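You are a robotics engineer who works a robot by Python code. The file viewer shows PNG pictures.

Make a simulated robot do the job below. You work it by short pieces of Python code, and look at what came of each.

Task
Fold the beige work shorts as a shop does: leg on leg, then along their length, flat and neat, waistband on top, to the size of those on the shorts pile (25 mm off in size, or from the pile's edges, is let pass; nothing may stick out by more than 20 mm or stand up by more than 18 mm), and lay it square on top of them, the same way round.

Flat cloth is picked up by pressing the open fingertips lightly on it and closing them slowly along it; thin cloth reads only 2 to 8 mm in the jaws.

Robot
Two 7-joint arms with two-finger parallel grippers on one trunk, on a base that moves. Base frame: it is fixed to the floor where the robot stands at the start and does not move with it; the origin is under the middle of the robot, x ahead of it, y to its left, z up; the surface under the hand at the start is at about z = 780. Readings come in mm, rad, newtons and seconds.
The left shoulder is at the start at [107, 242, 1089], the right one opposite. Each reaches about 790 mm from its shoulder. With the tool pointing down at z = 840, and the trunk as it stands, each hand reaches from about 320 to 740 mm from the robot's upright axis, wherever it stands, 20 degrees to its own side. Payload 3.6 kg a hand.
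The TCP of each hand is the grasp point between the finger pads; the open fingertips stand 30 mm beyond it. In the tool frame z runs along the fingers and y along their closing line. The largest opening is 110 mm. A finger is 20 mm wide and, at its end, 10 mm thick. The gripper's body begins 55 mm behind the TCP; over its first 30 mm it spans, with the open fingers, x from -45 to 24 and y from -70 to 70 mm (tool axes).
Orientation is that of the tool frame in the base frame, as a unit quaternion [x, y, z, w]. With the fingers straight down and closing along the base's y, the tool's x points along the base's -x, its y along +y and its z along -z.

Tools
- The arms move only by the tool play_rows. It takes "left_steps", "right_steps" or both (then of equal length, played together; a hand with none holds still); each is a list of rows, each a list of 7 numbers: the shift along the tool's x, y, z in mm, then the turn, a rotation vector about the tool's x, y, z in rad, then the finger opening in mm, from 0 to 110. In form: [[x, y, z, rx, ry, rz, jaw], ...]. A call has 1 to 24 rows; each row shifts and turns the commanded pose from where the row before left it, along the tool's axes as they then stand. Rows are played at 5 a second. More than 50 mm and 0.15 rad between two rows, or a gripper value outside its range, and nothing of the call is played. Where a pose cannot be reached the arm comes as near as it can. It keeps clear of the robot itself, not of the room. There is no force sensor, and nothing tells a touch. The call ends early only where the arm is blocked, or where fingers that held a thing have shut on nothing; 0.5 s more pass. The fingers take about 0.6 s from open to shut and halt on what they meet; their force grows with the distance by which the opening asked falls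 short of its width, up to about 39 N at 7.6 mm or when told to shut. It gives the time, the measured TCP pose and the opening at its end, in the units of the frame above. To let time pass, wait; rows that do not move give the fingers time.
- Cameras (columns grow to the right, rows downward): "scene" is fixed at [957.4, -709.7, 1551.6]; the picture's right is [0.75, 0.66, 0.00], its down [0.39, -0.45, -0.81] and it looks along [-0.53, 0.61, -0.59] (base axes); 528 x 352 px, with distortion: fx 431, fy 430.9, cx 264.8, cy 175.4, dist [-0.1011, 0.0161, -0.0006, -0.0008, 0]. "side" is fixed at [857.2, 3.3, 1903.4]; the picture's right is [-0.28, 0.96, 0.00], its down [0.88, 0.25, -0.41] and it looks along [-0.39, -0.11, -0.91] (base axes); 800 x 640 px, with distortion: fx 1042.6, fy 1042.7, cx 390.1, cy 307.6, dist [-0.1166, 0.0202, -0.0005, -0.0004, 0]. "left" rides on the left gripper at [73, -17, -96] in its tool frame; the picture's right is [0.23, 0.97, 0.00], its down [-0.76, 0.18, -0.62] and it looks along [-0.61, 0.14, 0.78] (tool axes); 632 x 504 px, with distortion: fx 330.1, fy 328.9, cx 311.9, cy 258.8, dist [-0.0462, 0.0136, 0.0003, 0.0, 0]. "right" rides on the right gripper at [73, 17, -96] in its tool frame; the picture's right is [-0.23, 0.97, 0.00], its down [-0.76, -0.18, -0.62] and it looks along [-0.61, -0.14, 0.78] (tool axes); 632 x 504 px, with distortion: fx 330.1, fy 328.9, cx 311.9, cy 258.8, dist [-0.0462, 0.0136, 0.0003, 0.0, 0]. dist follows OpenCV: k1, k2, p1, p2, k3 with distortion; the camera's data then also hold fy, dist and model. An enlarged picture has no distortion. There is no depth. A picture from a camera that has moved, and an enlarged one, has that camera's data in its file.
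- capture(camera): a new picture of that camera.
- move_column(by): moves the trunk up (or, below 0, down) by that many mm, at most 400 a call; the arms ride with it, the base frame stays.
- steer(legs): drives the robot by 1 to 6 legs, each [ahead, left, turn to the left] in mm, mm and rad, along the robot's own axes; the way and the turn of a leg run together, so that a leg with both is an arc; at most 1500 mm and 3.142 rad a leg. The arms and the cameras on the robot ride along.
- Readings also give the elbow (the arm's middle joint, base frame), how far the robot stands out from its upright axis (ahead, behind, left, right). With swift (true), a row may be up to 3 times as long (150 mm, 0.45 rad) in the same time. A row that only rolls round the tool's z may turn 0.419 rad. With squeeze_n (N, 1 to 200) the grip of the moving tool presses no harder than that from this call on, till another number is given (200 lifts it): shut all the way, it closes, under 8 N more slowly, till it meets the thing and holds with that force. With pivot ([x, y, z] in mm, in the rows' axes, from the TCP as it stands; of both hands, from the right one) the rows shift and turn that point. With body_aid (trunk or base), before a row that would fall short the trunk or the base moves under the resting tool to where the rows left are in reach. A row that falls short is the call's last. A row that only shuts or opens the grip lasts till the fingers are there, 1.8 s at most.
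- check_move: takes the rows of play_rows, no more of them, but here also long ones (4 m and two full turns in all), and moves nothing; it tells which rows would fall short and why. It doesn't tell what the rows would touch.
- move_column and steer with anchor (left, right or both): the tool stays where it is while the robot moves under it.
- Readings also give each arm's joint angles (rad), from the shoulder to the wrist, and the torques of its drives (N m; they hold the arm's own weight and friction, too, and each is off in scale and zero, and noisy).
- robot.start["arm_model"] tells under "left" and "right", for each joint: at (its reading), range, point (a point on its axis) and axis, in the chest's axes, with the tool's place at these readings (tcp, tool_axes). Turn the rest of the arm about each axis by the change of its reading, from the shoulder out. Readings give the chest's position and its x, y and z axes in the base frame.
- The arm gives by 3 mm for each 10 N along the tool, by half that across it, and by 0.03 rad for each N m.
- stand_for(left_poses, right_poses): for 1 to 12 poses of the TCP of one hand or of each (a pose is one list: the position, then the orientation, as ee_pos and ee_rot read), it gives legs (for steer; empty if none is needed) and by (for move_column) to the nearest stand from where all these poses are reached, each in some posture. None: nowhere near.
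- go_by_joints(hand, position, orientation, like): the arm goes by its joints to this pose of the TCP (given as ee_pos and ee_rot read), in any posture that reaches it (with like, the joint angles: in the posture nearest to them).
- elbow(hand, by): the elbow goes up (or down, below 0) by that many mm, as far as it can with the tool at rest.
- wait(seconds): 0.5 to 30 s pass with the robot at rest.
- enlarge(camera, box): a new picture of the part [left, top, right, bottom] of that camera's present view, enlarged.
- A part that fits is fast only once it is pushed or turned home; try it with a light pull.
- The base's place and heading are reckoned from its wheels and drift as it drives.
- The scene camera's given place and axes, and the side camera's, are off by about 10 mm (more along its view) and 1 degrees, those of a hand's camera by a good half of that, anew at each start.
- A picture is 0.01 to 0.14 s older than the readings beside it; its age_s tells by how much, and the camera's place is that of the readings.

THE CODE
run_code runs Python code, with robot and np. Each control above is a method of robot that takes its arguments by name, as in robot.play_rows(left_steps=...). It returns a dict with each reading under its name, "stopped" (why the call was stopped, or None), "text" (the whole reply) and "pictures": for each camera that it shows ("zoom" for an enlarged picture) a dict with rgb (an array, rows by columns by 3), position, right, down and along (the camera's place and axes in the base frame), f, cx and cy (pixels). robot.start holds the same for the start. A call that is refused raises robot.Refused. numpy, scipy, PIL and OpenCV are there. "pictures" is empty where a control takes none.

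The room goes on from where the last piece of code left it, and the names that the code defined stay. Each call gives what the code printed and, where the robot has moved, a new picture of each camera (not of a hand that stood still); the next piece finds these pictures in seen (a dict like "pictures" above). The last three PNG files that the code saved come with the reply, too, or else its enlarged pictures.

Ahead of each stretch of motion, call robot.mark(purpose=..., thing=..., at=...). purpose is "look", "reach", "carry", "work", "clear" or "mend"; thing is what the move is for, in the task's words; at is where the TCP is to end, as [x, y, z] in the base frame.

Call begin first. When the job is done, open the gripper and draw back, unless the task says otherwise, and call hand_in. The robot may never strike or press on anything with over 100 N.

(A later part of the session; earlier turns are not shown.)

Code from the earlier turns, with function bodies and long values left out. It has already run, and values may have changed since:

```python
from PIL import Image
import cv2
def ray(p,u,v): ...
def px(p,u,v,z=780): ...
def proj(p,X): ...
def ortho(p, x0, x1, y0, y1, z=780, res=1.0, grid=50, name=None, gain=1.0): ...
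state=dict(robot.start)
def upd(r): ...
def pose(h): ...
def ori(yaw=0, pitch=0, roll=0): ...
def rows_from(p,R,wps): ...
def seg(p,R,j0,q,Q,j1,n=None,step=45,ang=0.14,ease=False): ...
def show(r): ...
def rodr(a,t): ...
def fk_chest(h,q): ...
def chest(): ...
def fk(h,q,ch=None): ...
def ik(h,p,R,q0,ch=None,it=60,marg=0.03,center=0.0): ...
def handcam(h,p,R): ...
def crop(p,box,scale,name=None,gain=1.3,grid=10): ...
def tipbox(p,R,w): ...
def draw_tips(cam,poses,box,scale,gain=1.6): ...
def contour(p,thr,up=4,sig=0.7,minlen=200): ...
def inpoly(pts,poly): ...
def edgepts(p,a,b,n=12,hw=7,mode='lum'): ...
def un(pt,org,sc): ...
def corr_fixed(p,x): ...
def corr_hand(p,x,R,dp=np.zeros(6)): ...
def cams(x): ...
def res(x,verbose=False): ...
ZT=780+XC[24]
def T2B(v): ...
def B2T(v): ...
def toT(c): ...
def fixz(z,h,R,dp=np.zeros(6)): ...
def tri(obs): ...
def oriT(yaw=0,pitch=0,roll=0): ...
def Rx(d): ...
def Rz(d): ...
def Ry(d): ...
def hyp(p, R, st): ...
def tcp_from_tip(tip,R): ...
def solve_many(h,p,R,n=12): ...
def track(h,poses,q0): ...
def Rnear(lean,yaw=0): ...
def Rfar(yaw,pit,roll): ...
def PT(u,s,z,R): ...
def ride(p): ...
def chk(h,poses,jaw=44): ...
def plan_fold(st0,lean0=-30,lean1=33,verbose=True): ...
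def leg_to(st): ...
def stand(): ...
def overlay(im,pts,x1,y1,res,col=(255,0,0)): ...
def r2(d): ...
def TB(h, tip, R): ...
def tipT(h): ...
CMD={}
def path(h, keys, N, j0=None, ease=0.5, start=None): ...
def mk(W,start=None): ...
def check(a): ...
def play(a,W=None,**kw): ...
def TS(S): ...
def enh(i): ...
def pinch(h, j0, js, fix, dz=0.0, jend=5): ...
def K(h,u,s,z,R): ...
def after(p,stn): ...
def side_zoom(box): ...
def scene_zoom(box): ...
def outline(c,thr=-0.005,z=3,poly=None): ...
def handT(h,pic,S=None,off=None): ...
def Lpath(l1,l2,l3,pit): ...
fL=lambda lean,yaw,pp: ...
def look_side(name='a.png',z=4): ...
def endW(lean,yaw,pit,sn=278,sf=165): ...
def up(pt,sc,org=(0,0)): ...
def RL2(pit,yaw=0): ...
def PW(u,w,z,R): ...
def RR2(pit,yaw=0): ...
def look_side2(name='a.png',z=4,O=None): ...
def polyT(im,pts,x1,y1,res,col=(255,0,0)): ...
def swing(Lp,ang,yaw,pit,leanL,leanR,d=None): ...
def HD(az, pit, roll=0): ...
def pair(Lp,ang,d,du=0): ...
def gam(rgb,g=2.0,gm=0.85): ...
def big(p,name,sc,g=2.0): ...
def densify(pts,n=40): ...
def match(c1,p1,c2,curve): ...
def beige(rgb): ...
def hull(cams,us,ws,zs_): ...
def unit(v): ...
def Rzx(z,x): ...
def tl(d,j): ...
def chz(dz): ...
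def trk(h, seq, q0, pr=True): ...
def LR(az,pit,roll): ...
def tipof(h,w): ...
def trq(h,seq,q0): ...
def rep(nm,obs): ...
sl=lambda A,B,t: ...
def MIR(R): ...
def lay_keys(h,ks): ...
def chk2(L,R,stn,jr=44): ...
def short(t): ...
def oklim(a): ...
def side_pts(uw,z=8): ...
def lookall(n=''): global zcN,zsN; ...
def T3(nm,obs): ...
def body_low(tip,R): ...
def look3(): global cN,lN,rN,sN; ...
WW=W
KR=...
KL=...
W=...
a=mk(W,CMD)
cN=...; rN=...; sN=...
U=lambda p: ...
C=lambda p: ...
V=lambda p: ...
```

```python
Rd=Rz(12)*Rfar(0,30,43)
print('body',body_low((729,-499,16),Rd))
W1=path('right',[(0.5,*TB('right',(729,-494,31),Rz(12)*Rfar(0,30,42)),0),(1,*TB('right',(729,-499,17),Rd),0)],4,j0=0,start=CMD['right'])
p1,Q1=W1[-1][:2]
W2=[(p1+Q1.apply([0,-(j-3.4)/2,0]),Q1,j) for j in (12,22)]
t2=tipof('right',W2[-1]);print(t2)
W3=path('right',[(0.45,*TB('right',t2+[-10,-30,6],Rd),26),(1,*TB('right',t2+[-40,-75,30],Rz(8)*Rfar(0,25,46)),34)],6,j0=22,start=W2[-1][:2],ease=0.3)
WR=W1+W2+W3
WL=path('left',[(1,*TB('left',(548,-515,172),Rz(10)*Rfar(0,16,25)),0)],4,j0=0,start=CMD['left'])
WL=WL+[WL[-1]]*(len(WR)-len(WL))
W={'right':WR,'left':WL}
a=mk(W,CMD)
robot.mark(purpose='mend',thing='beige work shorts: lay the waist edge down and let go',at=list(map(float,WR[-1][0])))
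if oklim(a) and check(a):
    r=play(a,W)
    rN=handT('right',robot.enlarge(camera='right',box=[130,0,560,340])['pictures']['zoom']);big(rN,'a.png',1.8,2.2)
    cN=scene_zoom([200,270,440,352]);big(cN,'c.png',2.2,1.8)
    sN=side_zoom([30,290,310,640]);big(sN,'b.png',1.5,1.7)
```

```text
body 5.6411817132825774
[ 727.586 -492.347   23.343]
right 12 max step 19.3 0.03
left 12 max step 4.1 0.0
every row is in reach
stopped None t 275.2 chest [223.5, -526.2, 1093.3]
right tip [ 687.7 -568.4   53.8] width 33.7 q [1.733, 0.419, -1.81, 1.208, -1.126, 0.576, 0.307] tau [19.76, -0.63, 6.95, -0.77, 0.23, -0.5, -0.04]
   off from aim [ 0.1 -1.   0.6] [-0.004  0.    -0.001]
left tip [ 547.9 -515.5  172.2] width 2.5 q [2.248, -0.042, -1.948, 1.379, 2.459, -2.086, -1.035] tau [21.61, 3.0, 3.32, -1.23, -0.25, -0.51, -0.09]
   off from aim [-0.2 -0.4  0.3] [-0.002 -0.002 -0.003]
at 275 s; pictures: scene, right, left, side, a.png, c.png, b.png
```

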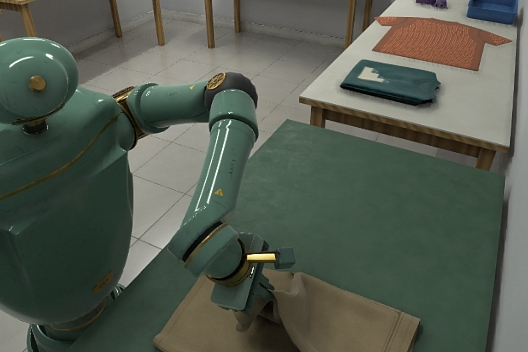

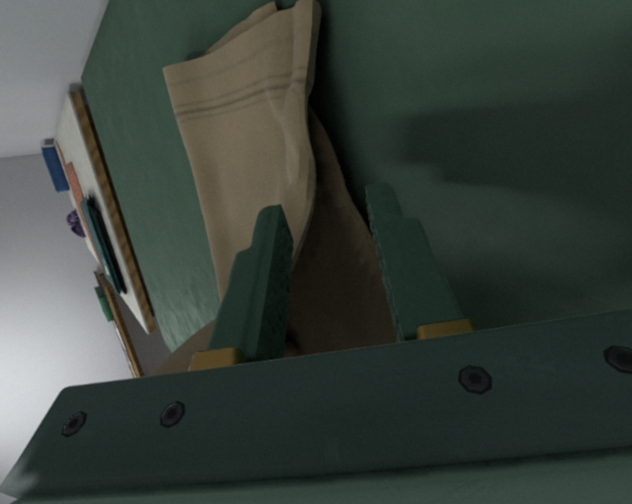

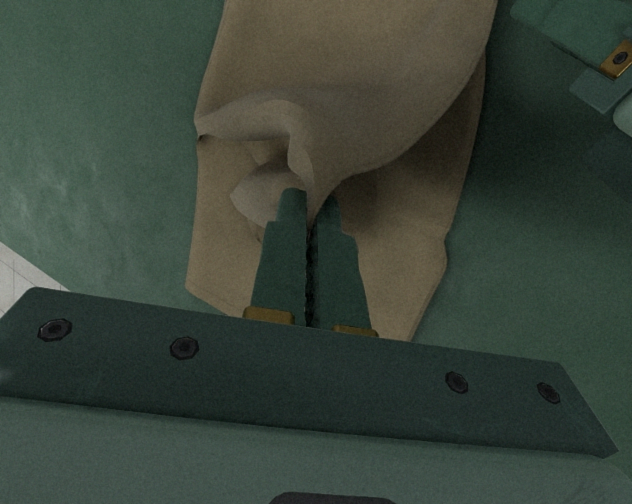

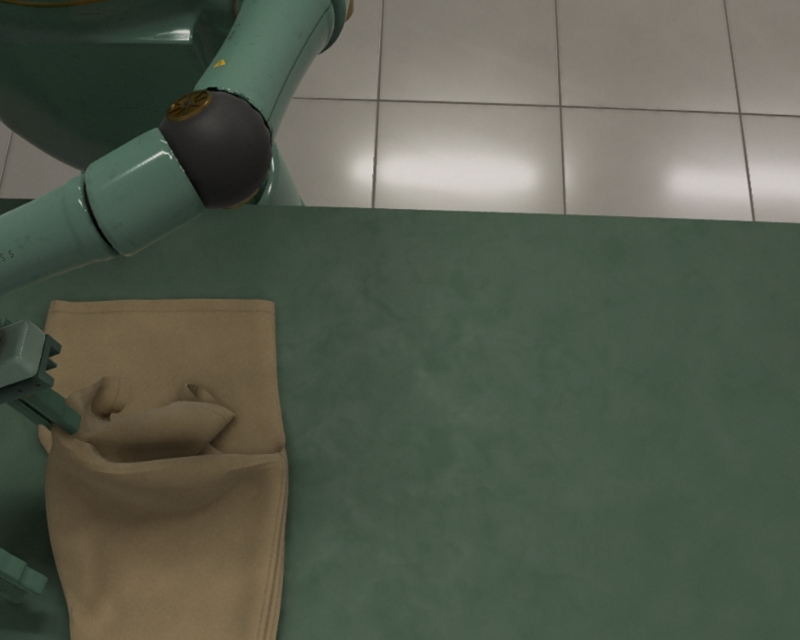

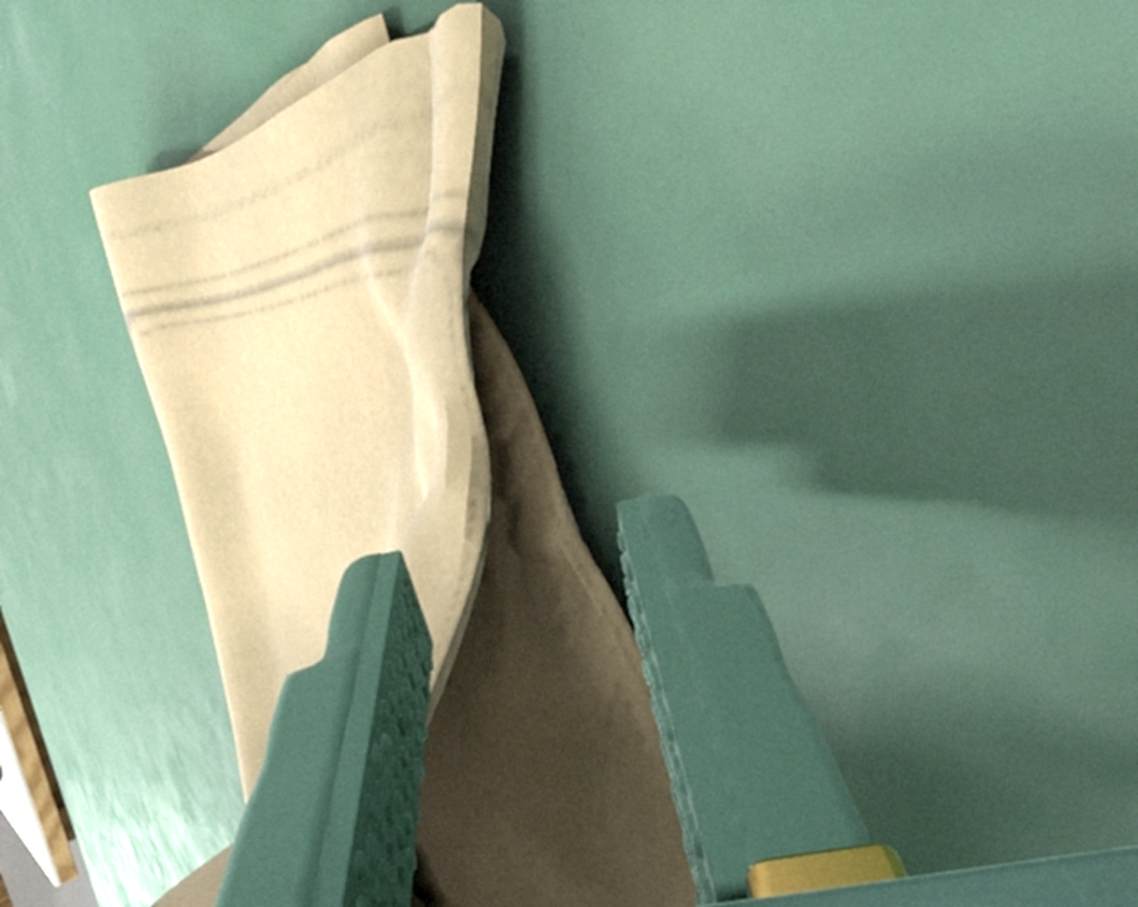

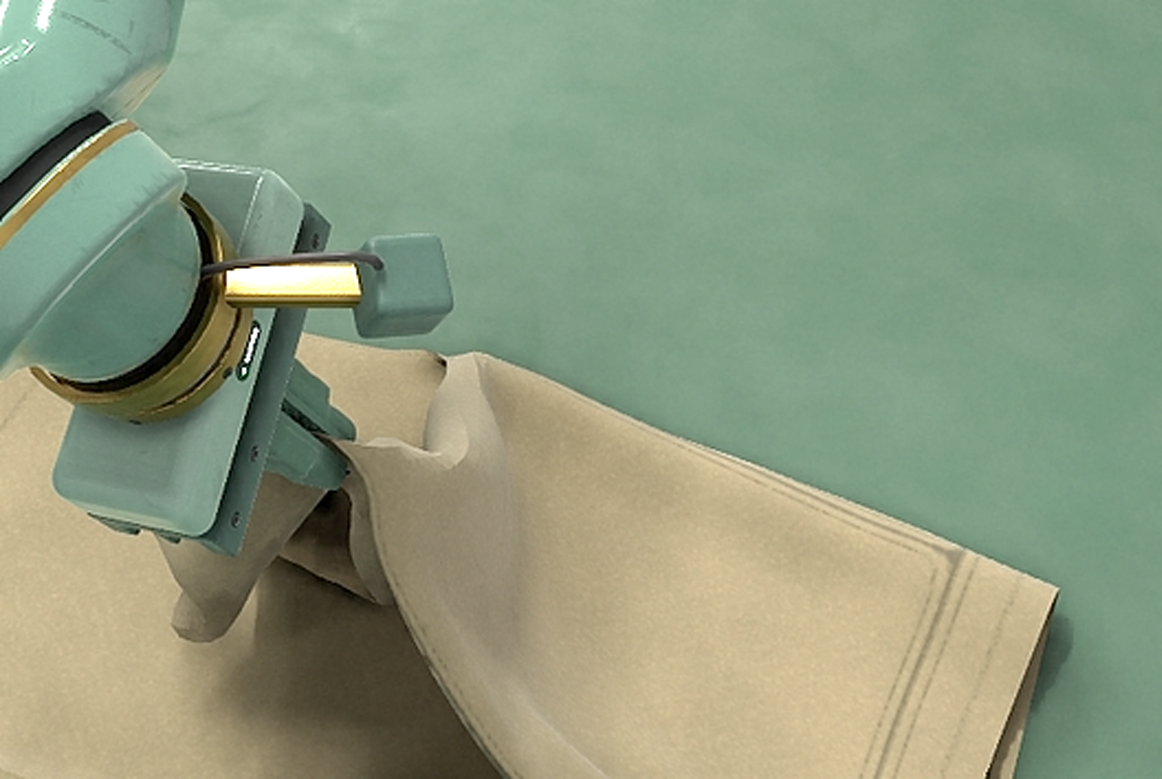

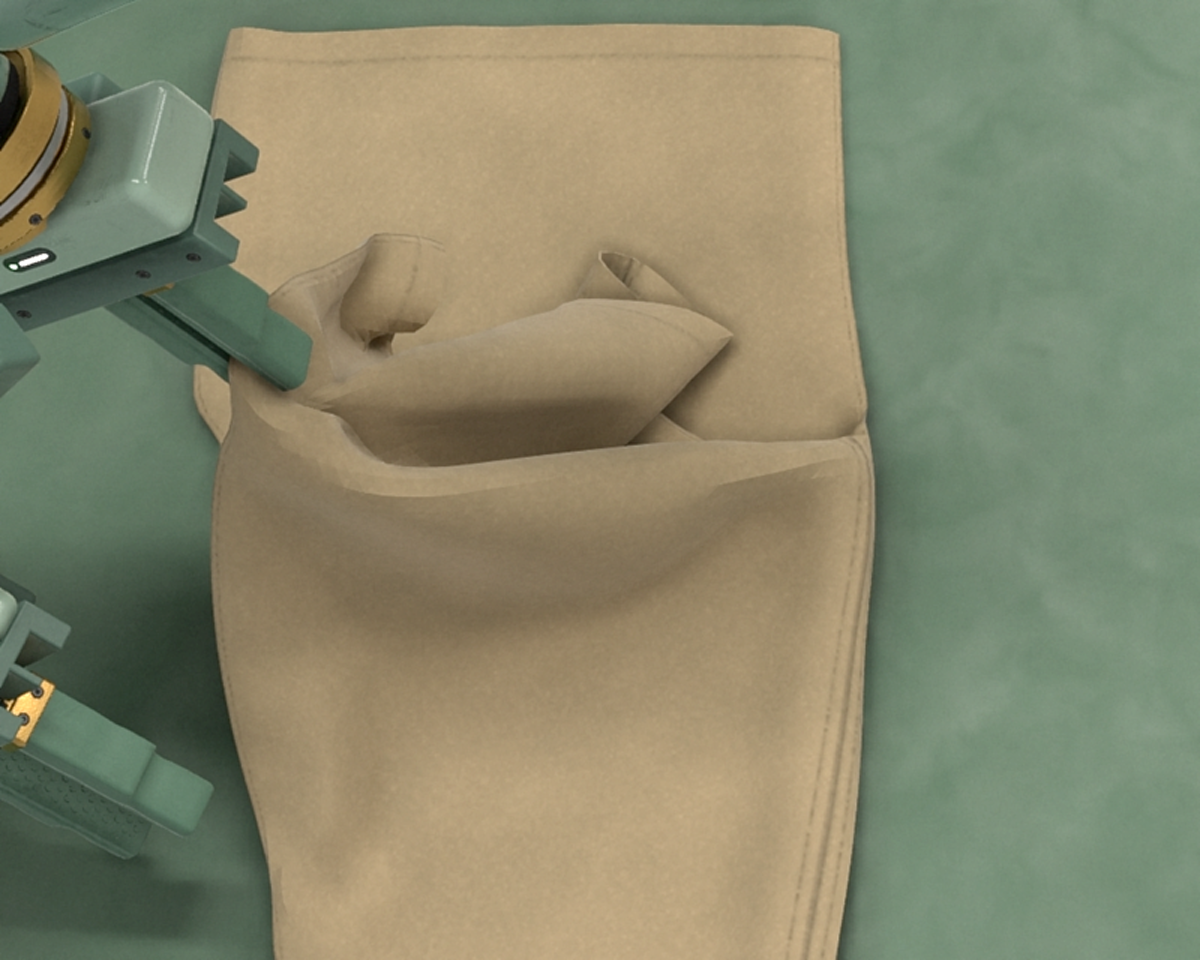

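```python
s46=side_zoom([60,350,250,470]);big(s46,'a.png',1.5,1.5)
c46=scene_zoom([220,295,300,345]);big(c46,'b.png',2.2,2.0)
l46=handT('left',robot.enlarge(camera='left',box=[180,90,420,280])['pictures']['zoom']);big(l46,'c.png',1.8,2.4)
```

```text
at 275 s; pictures: a.png, b.png, c.png
```

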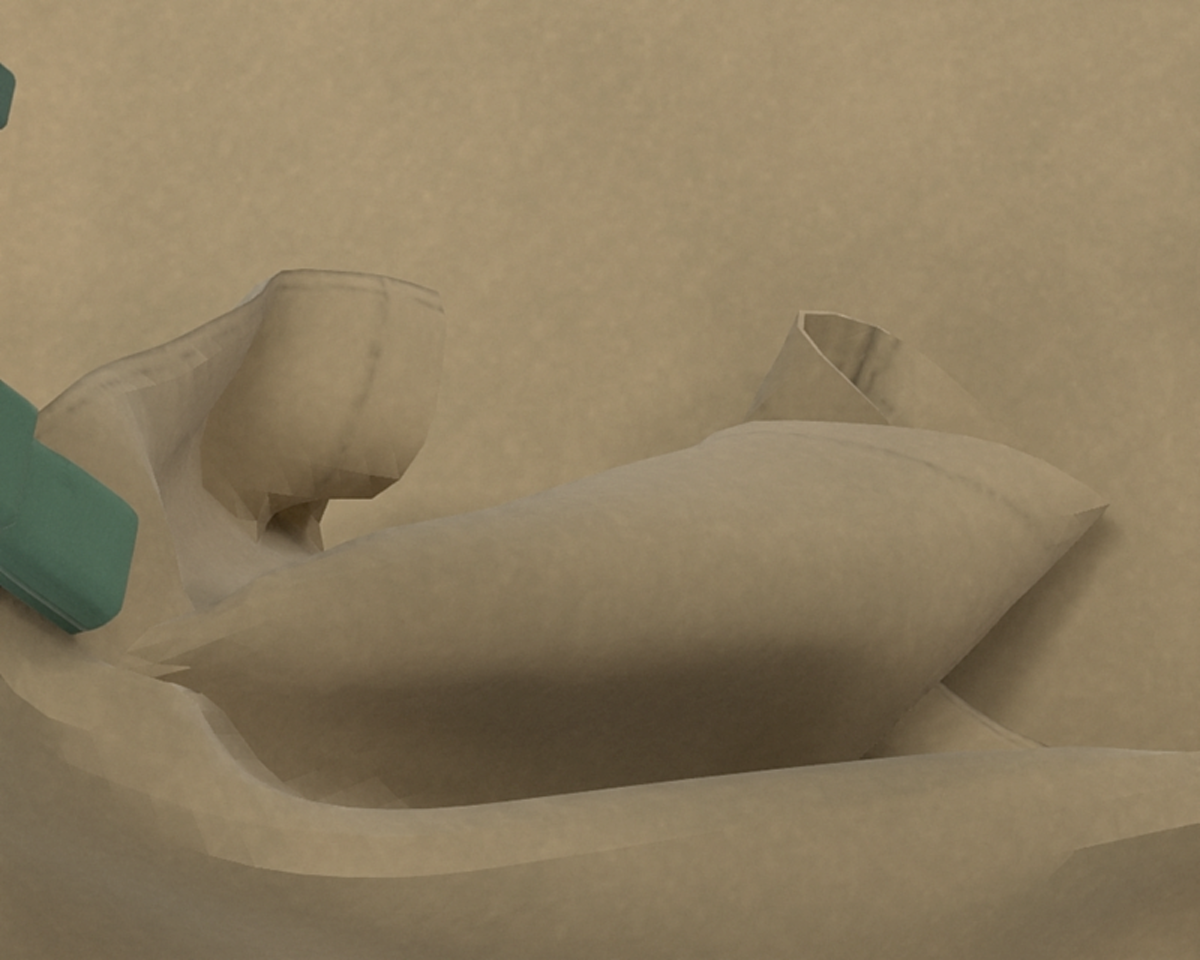

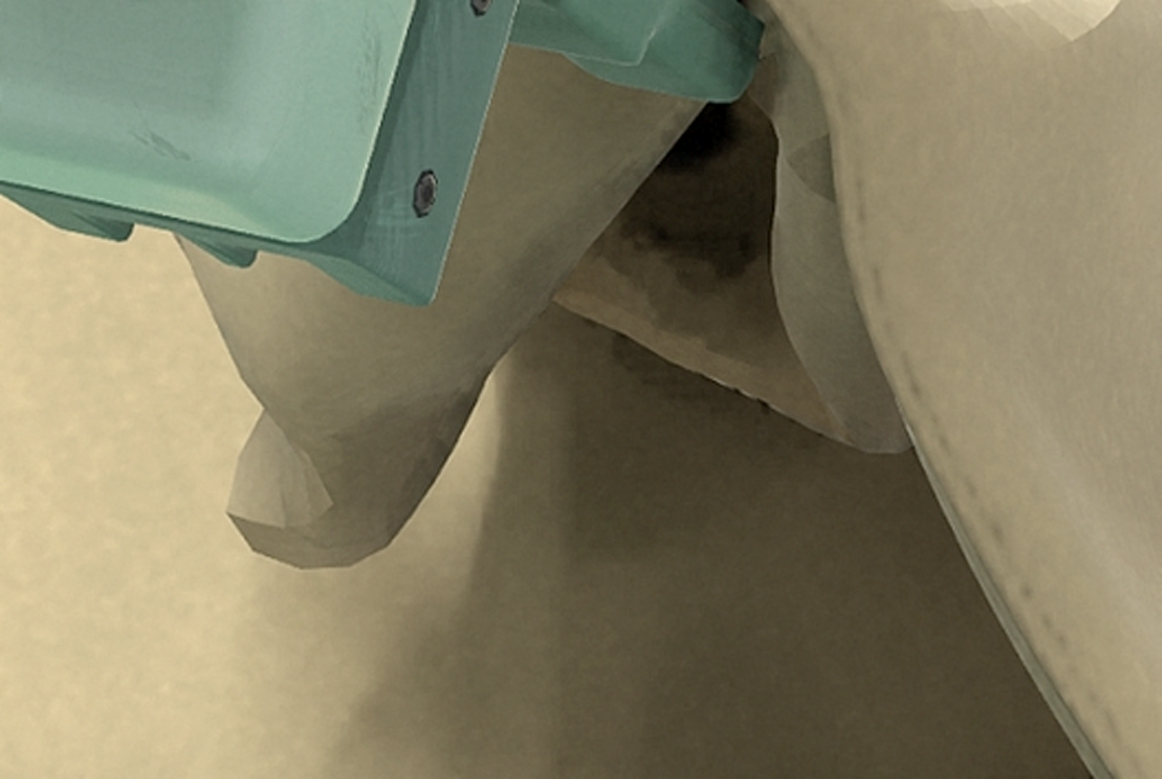

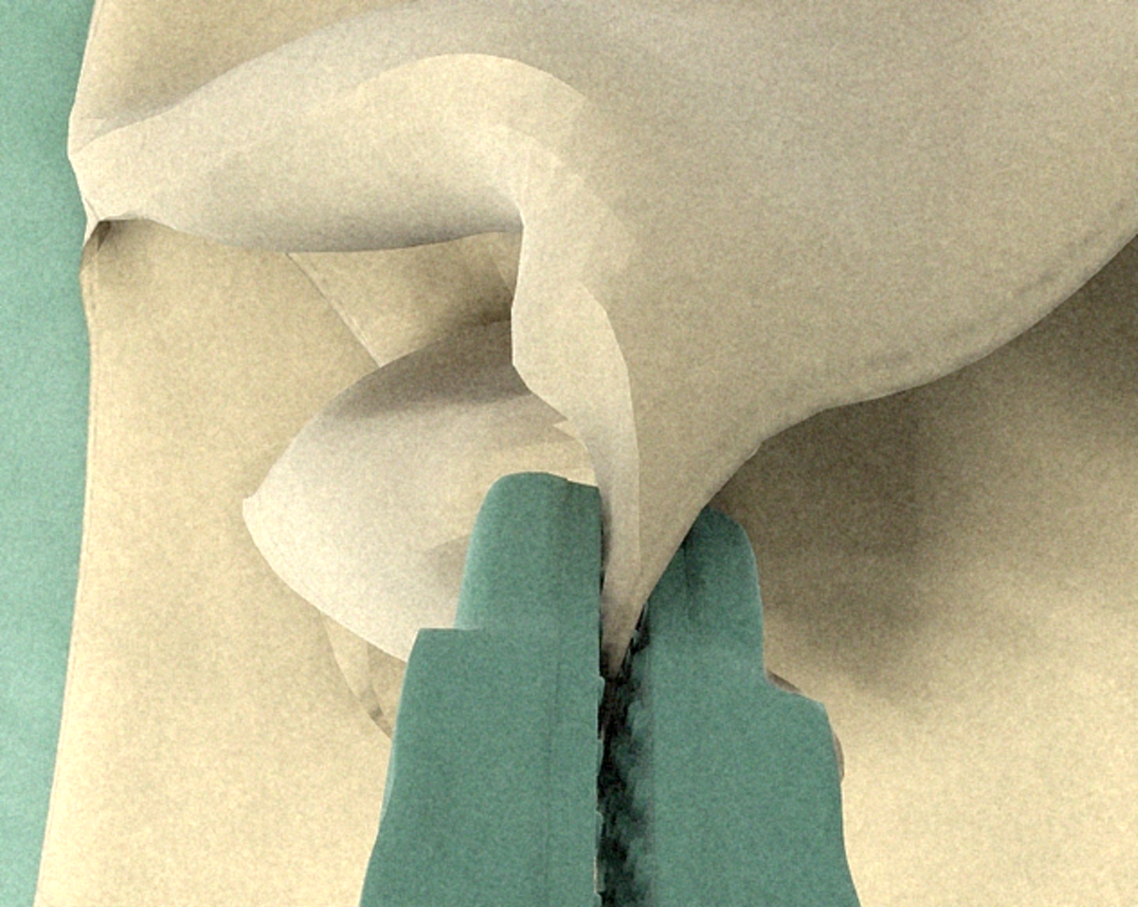

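```python
V=lambda p:up(p,1.5);C=lambda p:up(p,2.2)
sc_curve=[(178,236),(243,380),(265,408),(238,455),(228,515),(255,553),(310,568),(350,565),(390,545),(440,470),(490,375),(555,297),(705,103)]
cs=densify([C(p) for p in sc_curve],30)
imc=cv2.resize(gam(c46['rgb'],2.0),None,fx=2.2,fy=2.2,interpolation=cv2.INTER_CUBIC)
cols=[(255,0,0),(0,255,0),(0,0,255),(255,255,0),(255,0,255),(0,255,255),(255,128,0),(255,255,255)]
for k,p in enumerate([(40,410),(100,368),(200,328),(277,272),(385,277),(443,300),(428,440),(375,497)]):
    d=ray(s46,*V(p))[0];o=np.array(s46['position'])
    for z in range(0,190,10):
        X=o+d*(ZT+z-o[2])/d[2];q=proj(c46,X)*2.2
        cv2.circle(imc,(int(q[0]),int(q[1])),4 if z%50==0 else 2,cols[k],-1)
    print(p,cols[k],[(z,(o+d*(ZT+z-o[2])/d[2])[:2].round().tolist()) for z in (0,50,100,150)])
Image.fromarray(imc).save('a.png')
```

```text
(40, 410) (255, 0, 0) [(0, [461.0, -588.0]), (50, [477.0, -571.0]), (100, [494.0, -554.0]), (150, [510.0, -537.0])]
(100, 368) (0, 255, 0) [(0, [452.0, -579.0]), (50, [469.0, -562.0]), (100, [486.0, -545.0]), (150, [503.0, -528.0])]
(200, 328) (0, 0, 255) [(0, [444.0, -561.0]), (50, [461.0, -545.0]), (100, [478.0, -529.0]), (150, [496.0, -513.0])]
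(277, 272) (255, 255, 0) [(0, [432.0, -549.0]), (50, [450.0, -533.0]), (100, [468.0, -518.0]), (150, [486.0, -503.0])]
(385, 277) (255, 0, 255) [(0, [433.0, -529.0]), (50, [450.0, -514.0]), (100, [468.0, -500.0]), (150, [486.0, -485.0])]
(443, 300) (0, 255, 255) [(0, [437.0, -517.0]), (50, [454.0, -503.0]), (100, [472.0, -489.0]), (150, [489.0, -475.0])]
(428, 440) (255, 128, 0) [(0, [464.0, -516.0]), (50, [480.0, -502.0]), (100, [497.0, -488.0]), (150, [513.0, -474.0])]
(375, 497) (255, 255, 255) [(0, [475.0, -525.0]), (50, [491.0, -510.0]), (100, [507.0, -496.0]), (150, [523.0, -481.0])]
at 275 s; pictures: a.png
```

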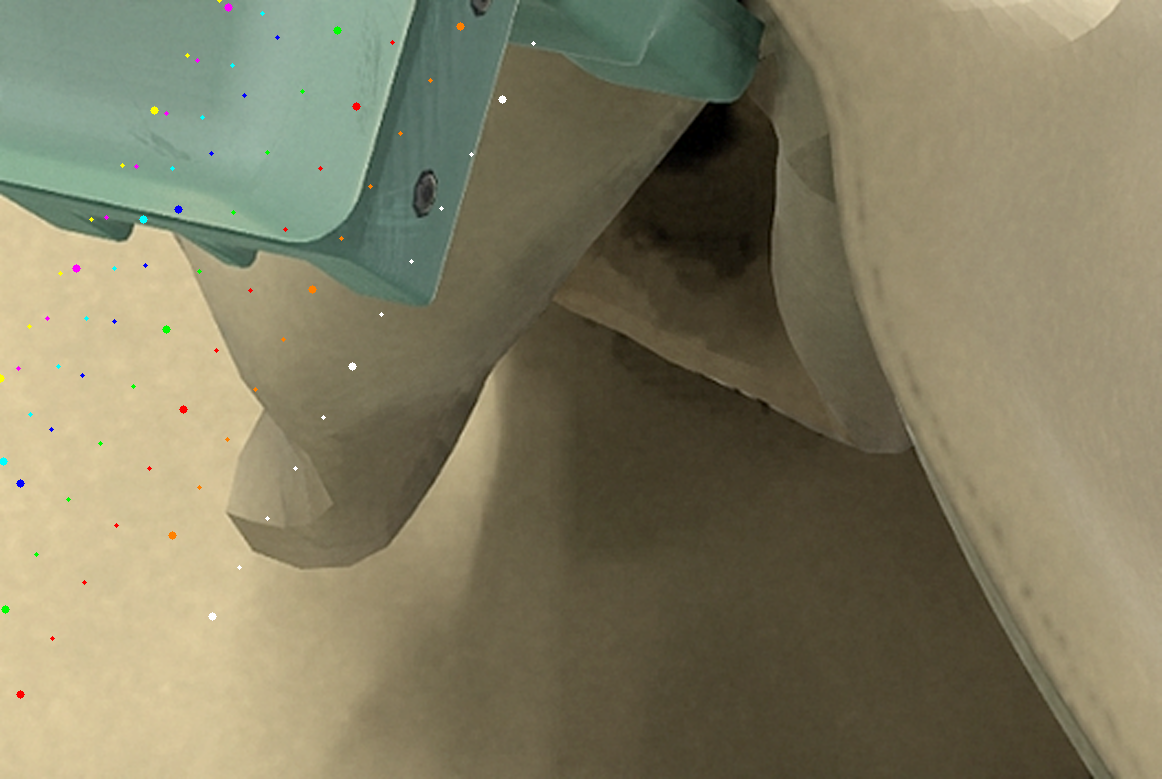

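```python
RLy=Rz(68)*Rfar(0,20,12)
Rv=Rfar(0,8,58)
trk('left',[('a',(547,-516,173),Rz(40)*Rfar(0,18,18),0),('b',(546,-518,174),RLy,0)],state['left_joint angles'])
trk('right',[('a',(600,-640,85),Rz(4)*Rfar(0,18,52),0),('b',(490,-680,95),Rv,0),('c',(490,-570,55),Rv,0),('d',(360,-600,20),Rfar(0,-8,42),0)],state['right_joint angles'])
W={'right':path('right',[(0.5,*TB('right',(600,-645,85),Rz(4)*Rfar(0,18,52)),40),(1,*TB('right',(490,-680,95),Rv),46)],12,start=CMD['right']),
   'left':path('left',[(1,*TB('left',(546,-518,174),RLy),0)],12,j0=0,start=CMD['left'])}
a=mk(W,CMD);print(oklim(a),check(a))
```

```text
a        [ 2.19 -0.06 -1.91  1.22  2.62 -2.21 -0.55] err 0 0.0 worst 0 0.0 elbow [ 397. -367.  411.] wrist [ 535. -618.  371.]
b        [ 2.16 -0.07 -1.89  1.11  2.72 -2.29 -0.08] err 0 0.0 worst 0 0.0 elbow [ 400. -371.  401.] wrist [ 557. -613.  375.]
a        [ 1.72  0.81 -1.73  1.66 -1.19  0.61  0.39] err 0 0.0 worst 0 0.0 elbow [  343. -1011.   280.] wrist [ 546. -815.  215.]
b        [ 1.58  1.13 -1.61  2.01 -1.13  0.69  0.31] err 0 0.0 worst 0 0.0 elbow [  265. -1075.   268.] wrist [ 461. -870.  212.]
c        [ 1.58  0.81 -1.72  1.97 -1.49  0.43  0.82] err 0 0.0 worst 0 0.0 elbow [  337. -1011.   246.] wrist [ 461. -760.  172.]
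d        [ 1.64  0.86 -1.83  2.24 -1.74  0.77  0.97] err 0 0.0 worst 0 0.0 elbow [  329. -1023.   259.] wrist [ 393. -751.  183.]
right 12 max step 24.5 0.033
left 12 max step 0.7 0.108
every row is in reach
True True
at 275 s; pictures: scene, side
```

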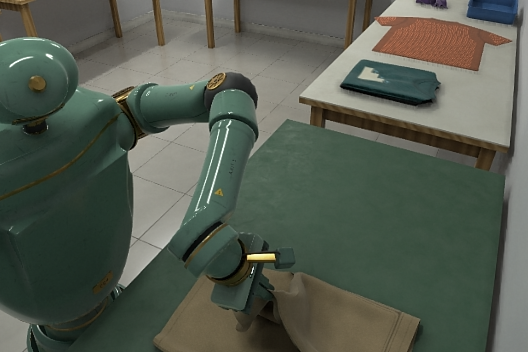

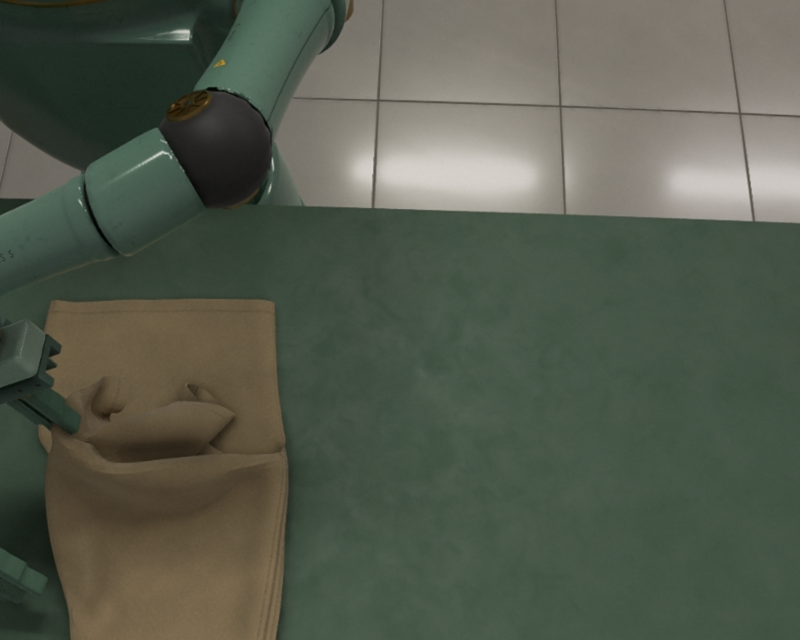

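```python
robot.mark(purpose='mend',thing='beige work shorts: outer hem corner of the top leg',at=list(map(float,W['right'][-1][0])))
r=play(a,W)
r47=handT('right',robot.capture(camera='right')['pictures']['right']);big(r47,'a.png',1.8,2.2)
c47=scene_zoom([190,270,330,352]);big(c47,'c.png',2.2,1.8)
s47=side_zoom([0,330,300,520]);big(s47,'b.png',1.5,1.6)
```

```text
stopped None t 278.2 chest [223.3, -526.5, 1093.7]
right tip [ 489.9 -680.8   96.3] width 45.5 q [1.749, 1.122, -1.798, 2.016, -1.011, 0.621, 0.253] tau [11.97, -0.19, 7.14, 0.23, 0.46, -0.29, -0.13]
   off from aim [-0.2 -0.7  1.3] [-0.003 -0.004 -0.003]
left tip [ 545.9 -519.4  174.1] width 2.5 q [2.234, -0.101, -2.019, 1.11, 2.768, -2.152, -0.199] tau [22.18, 4.09, 2.9, -1.66, -0.07, -0.27, -0.05]
   off from aim [-0.1 -1.4  0.1] [-0.001  0.001 -0.001]
at 279 s; pictures: scene, right, left, side, a.png, c.png, b.png
```

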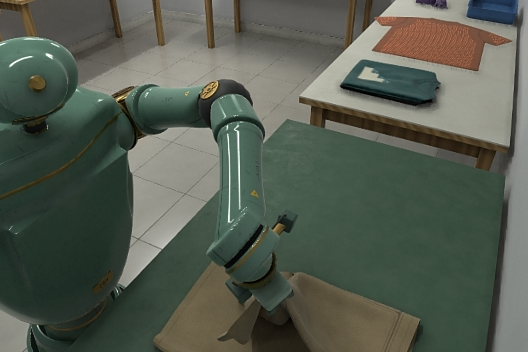

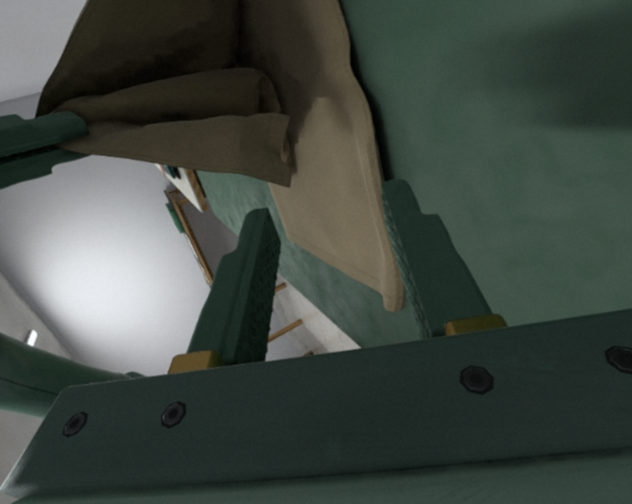

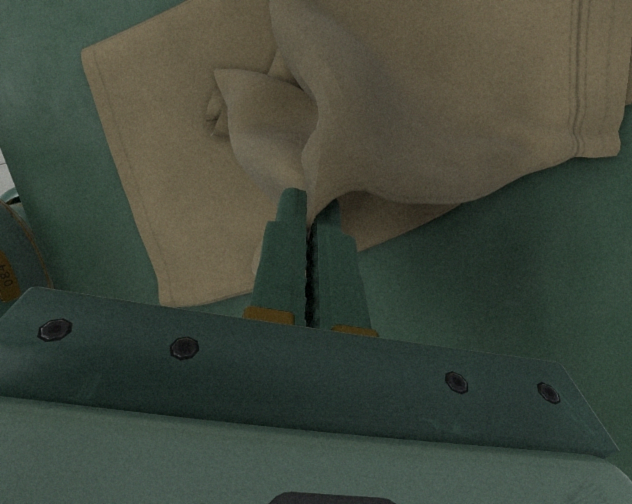

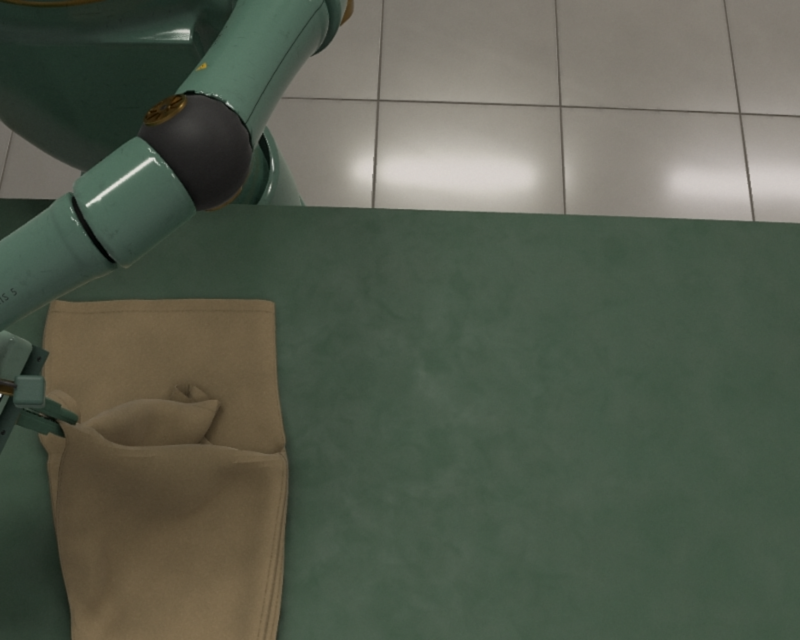

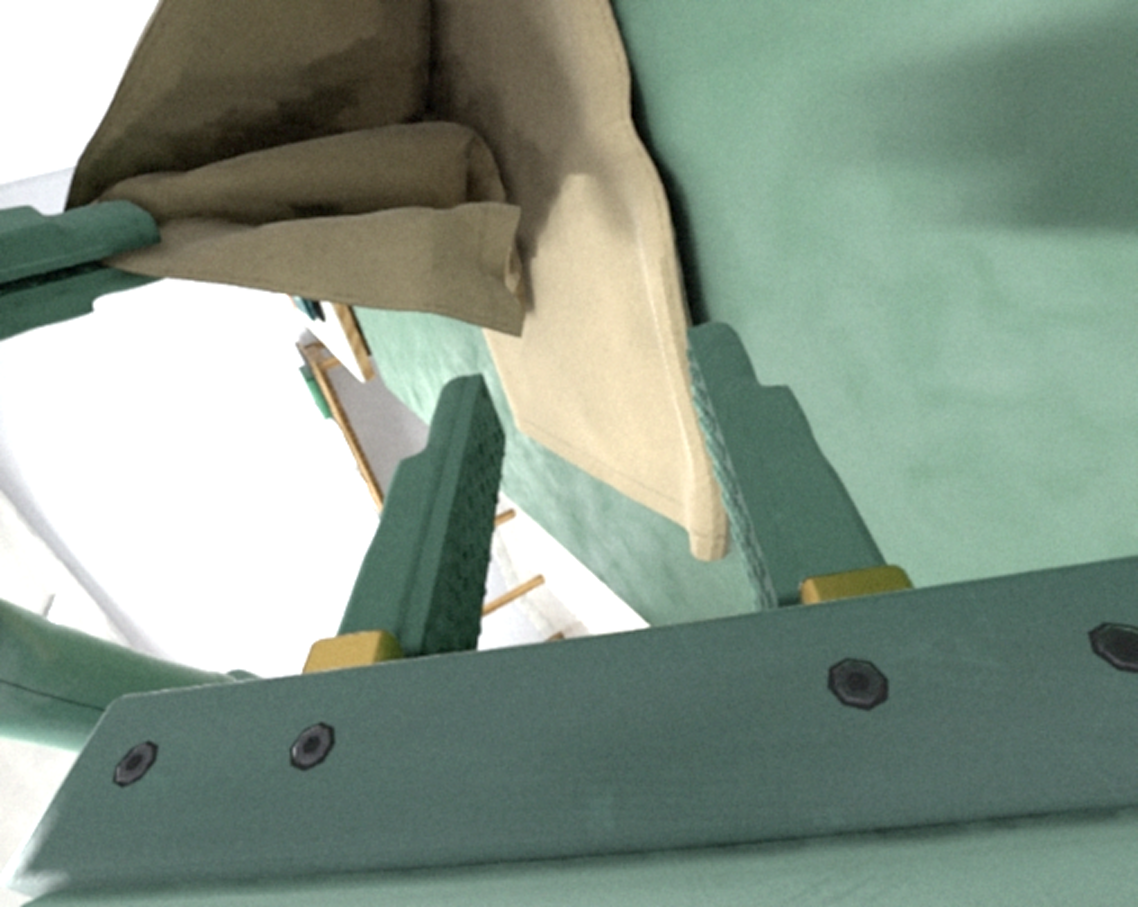

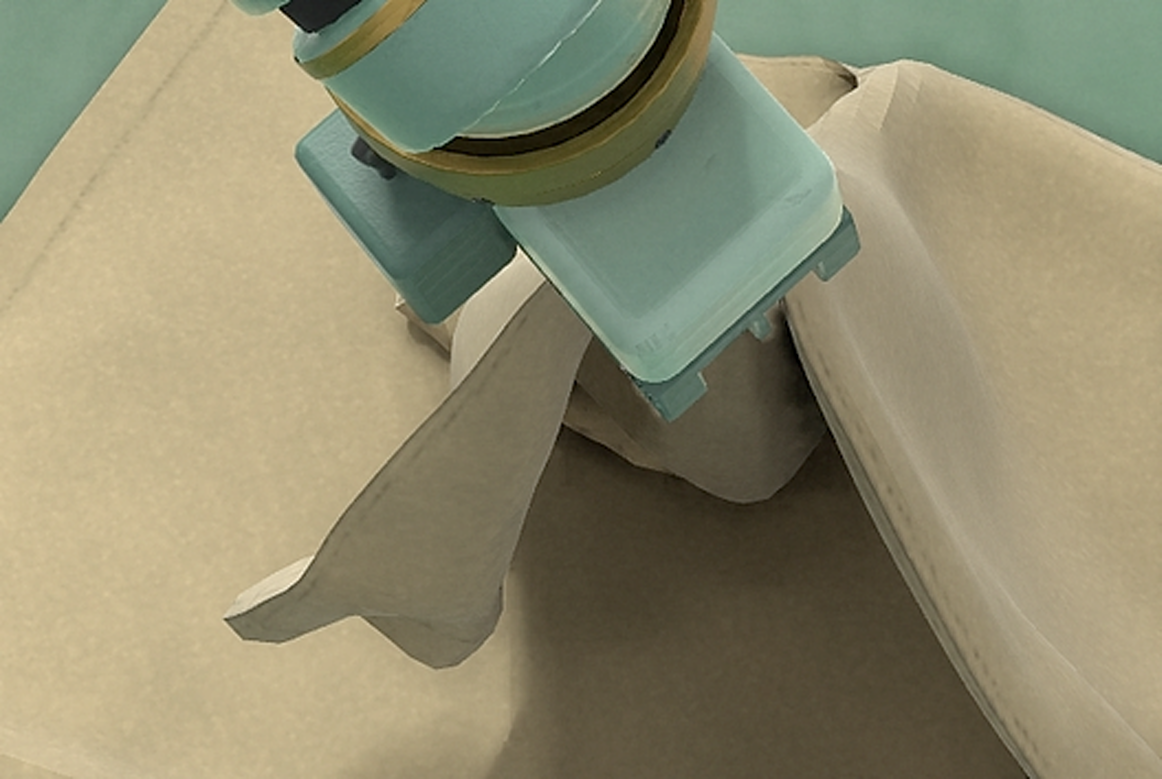

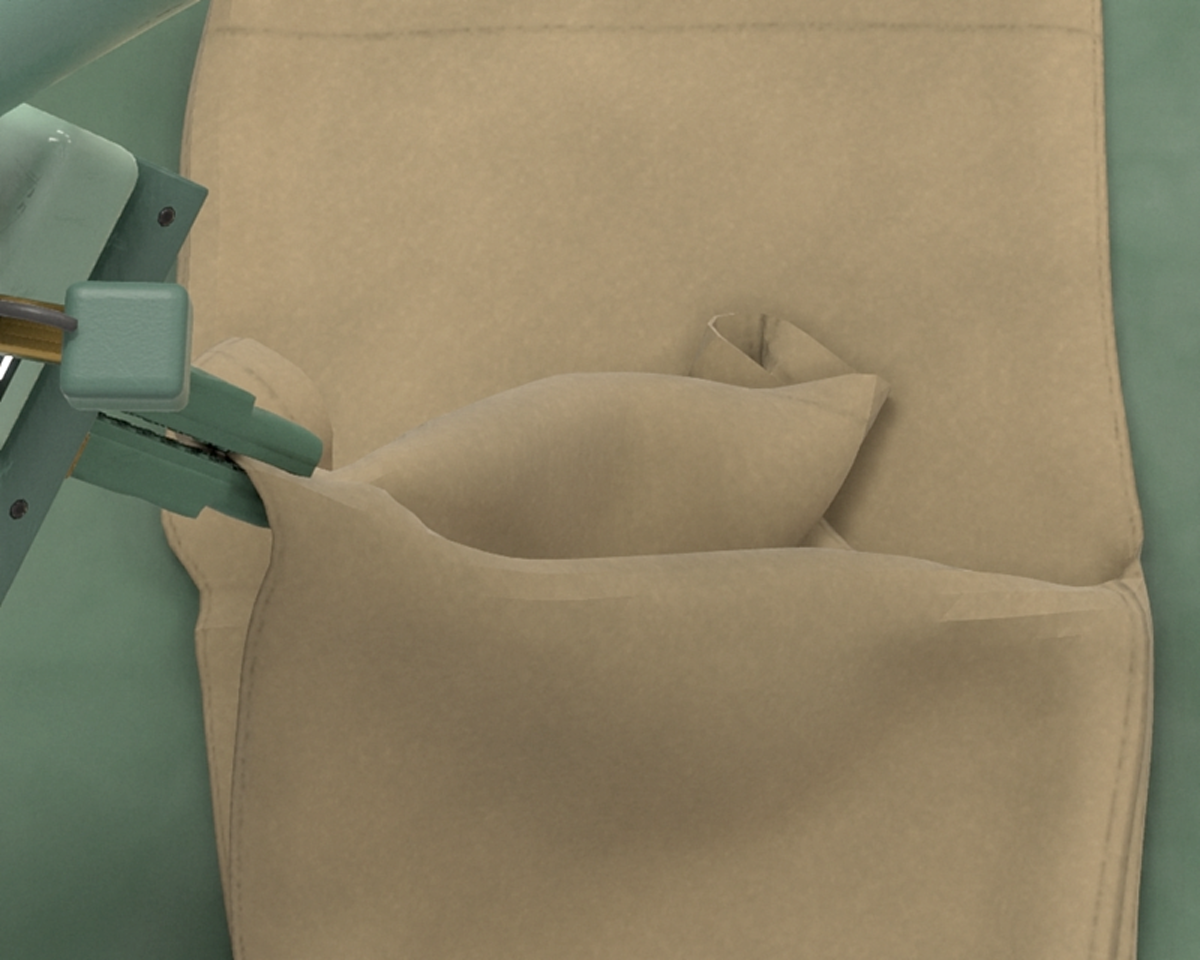

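```python
r47z=handT('right',robot.enlarge(camera='right',box=[170,80,320,210])['pictures']['zoom']);big(r47z,'a.png',1.8,2.4)
c47z=scene_zoom([205,310,265,352]);big(c47z,'c.png',2.2,1.8)
s47z=side_zoom([20,370,120,450]);big(s47z,'b.png',1.3,1.6)
```

```text
at 279 s; pictures: a.png, c.png, b.png
```

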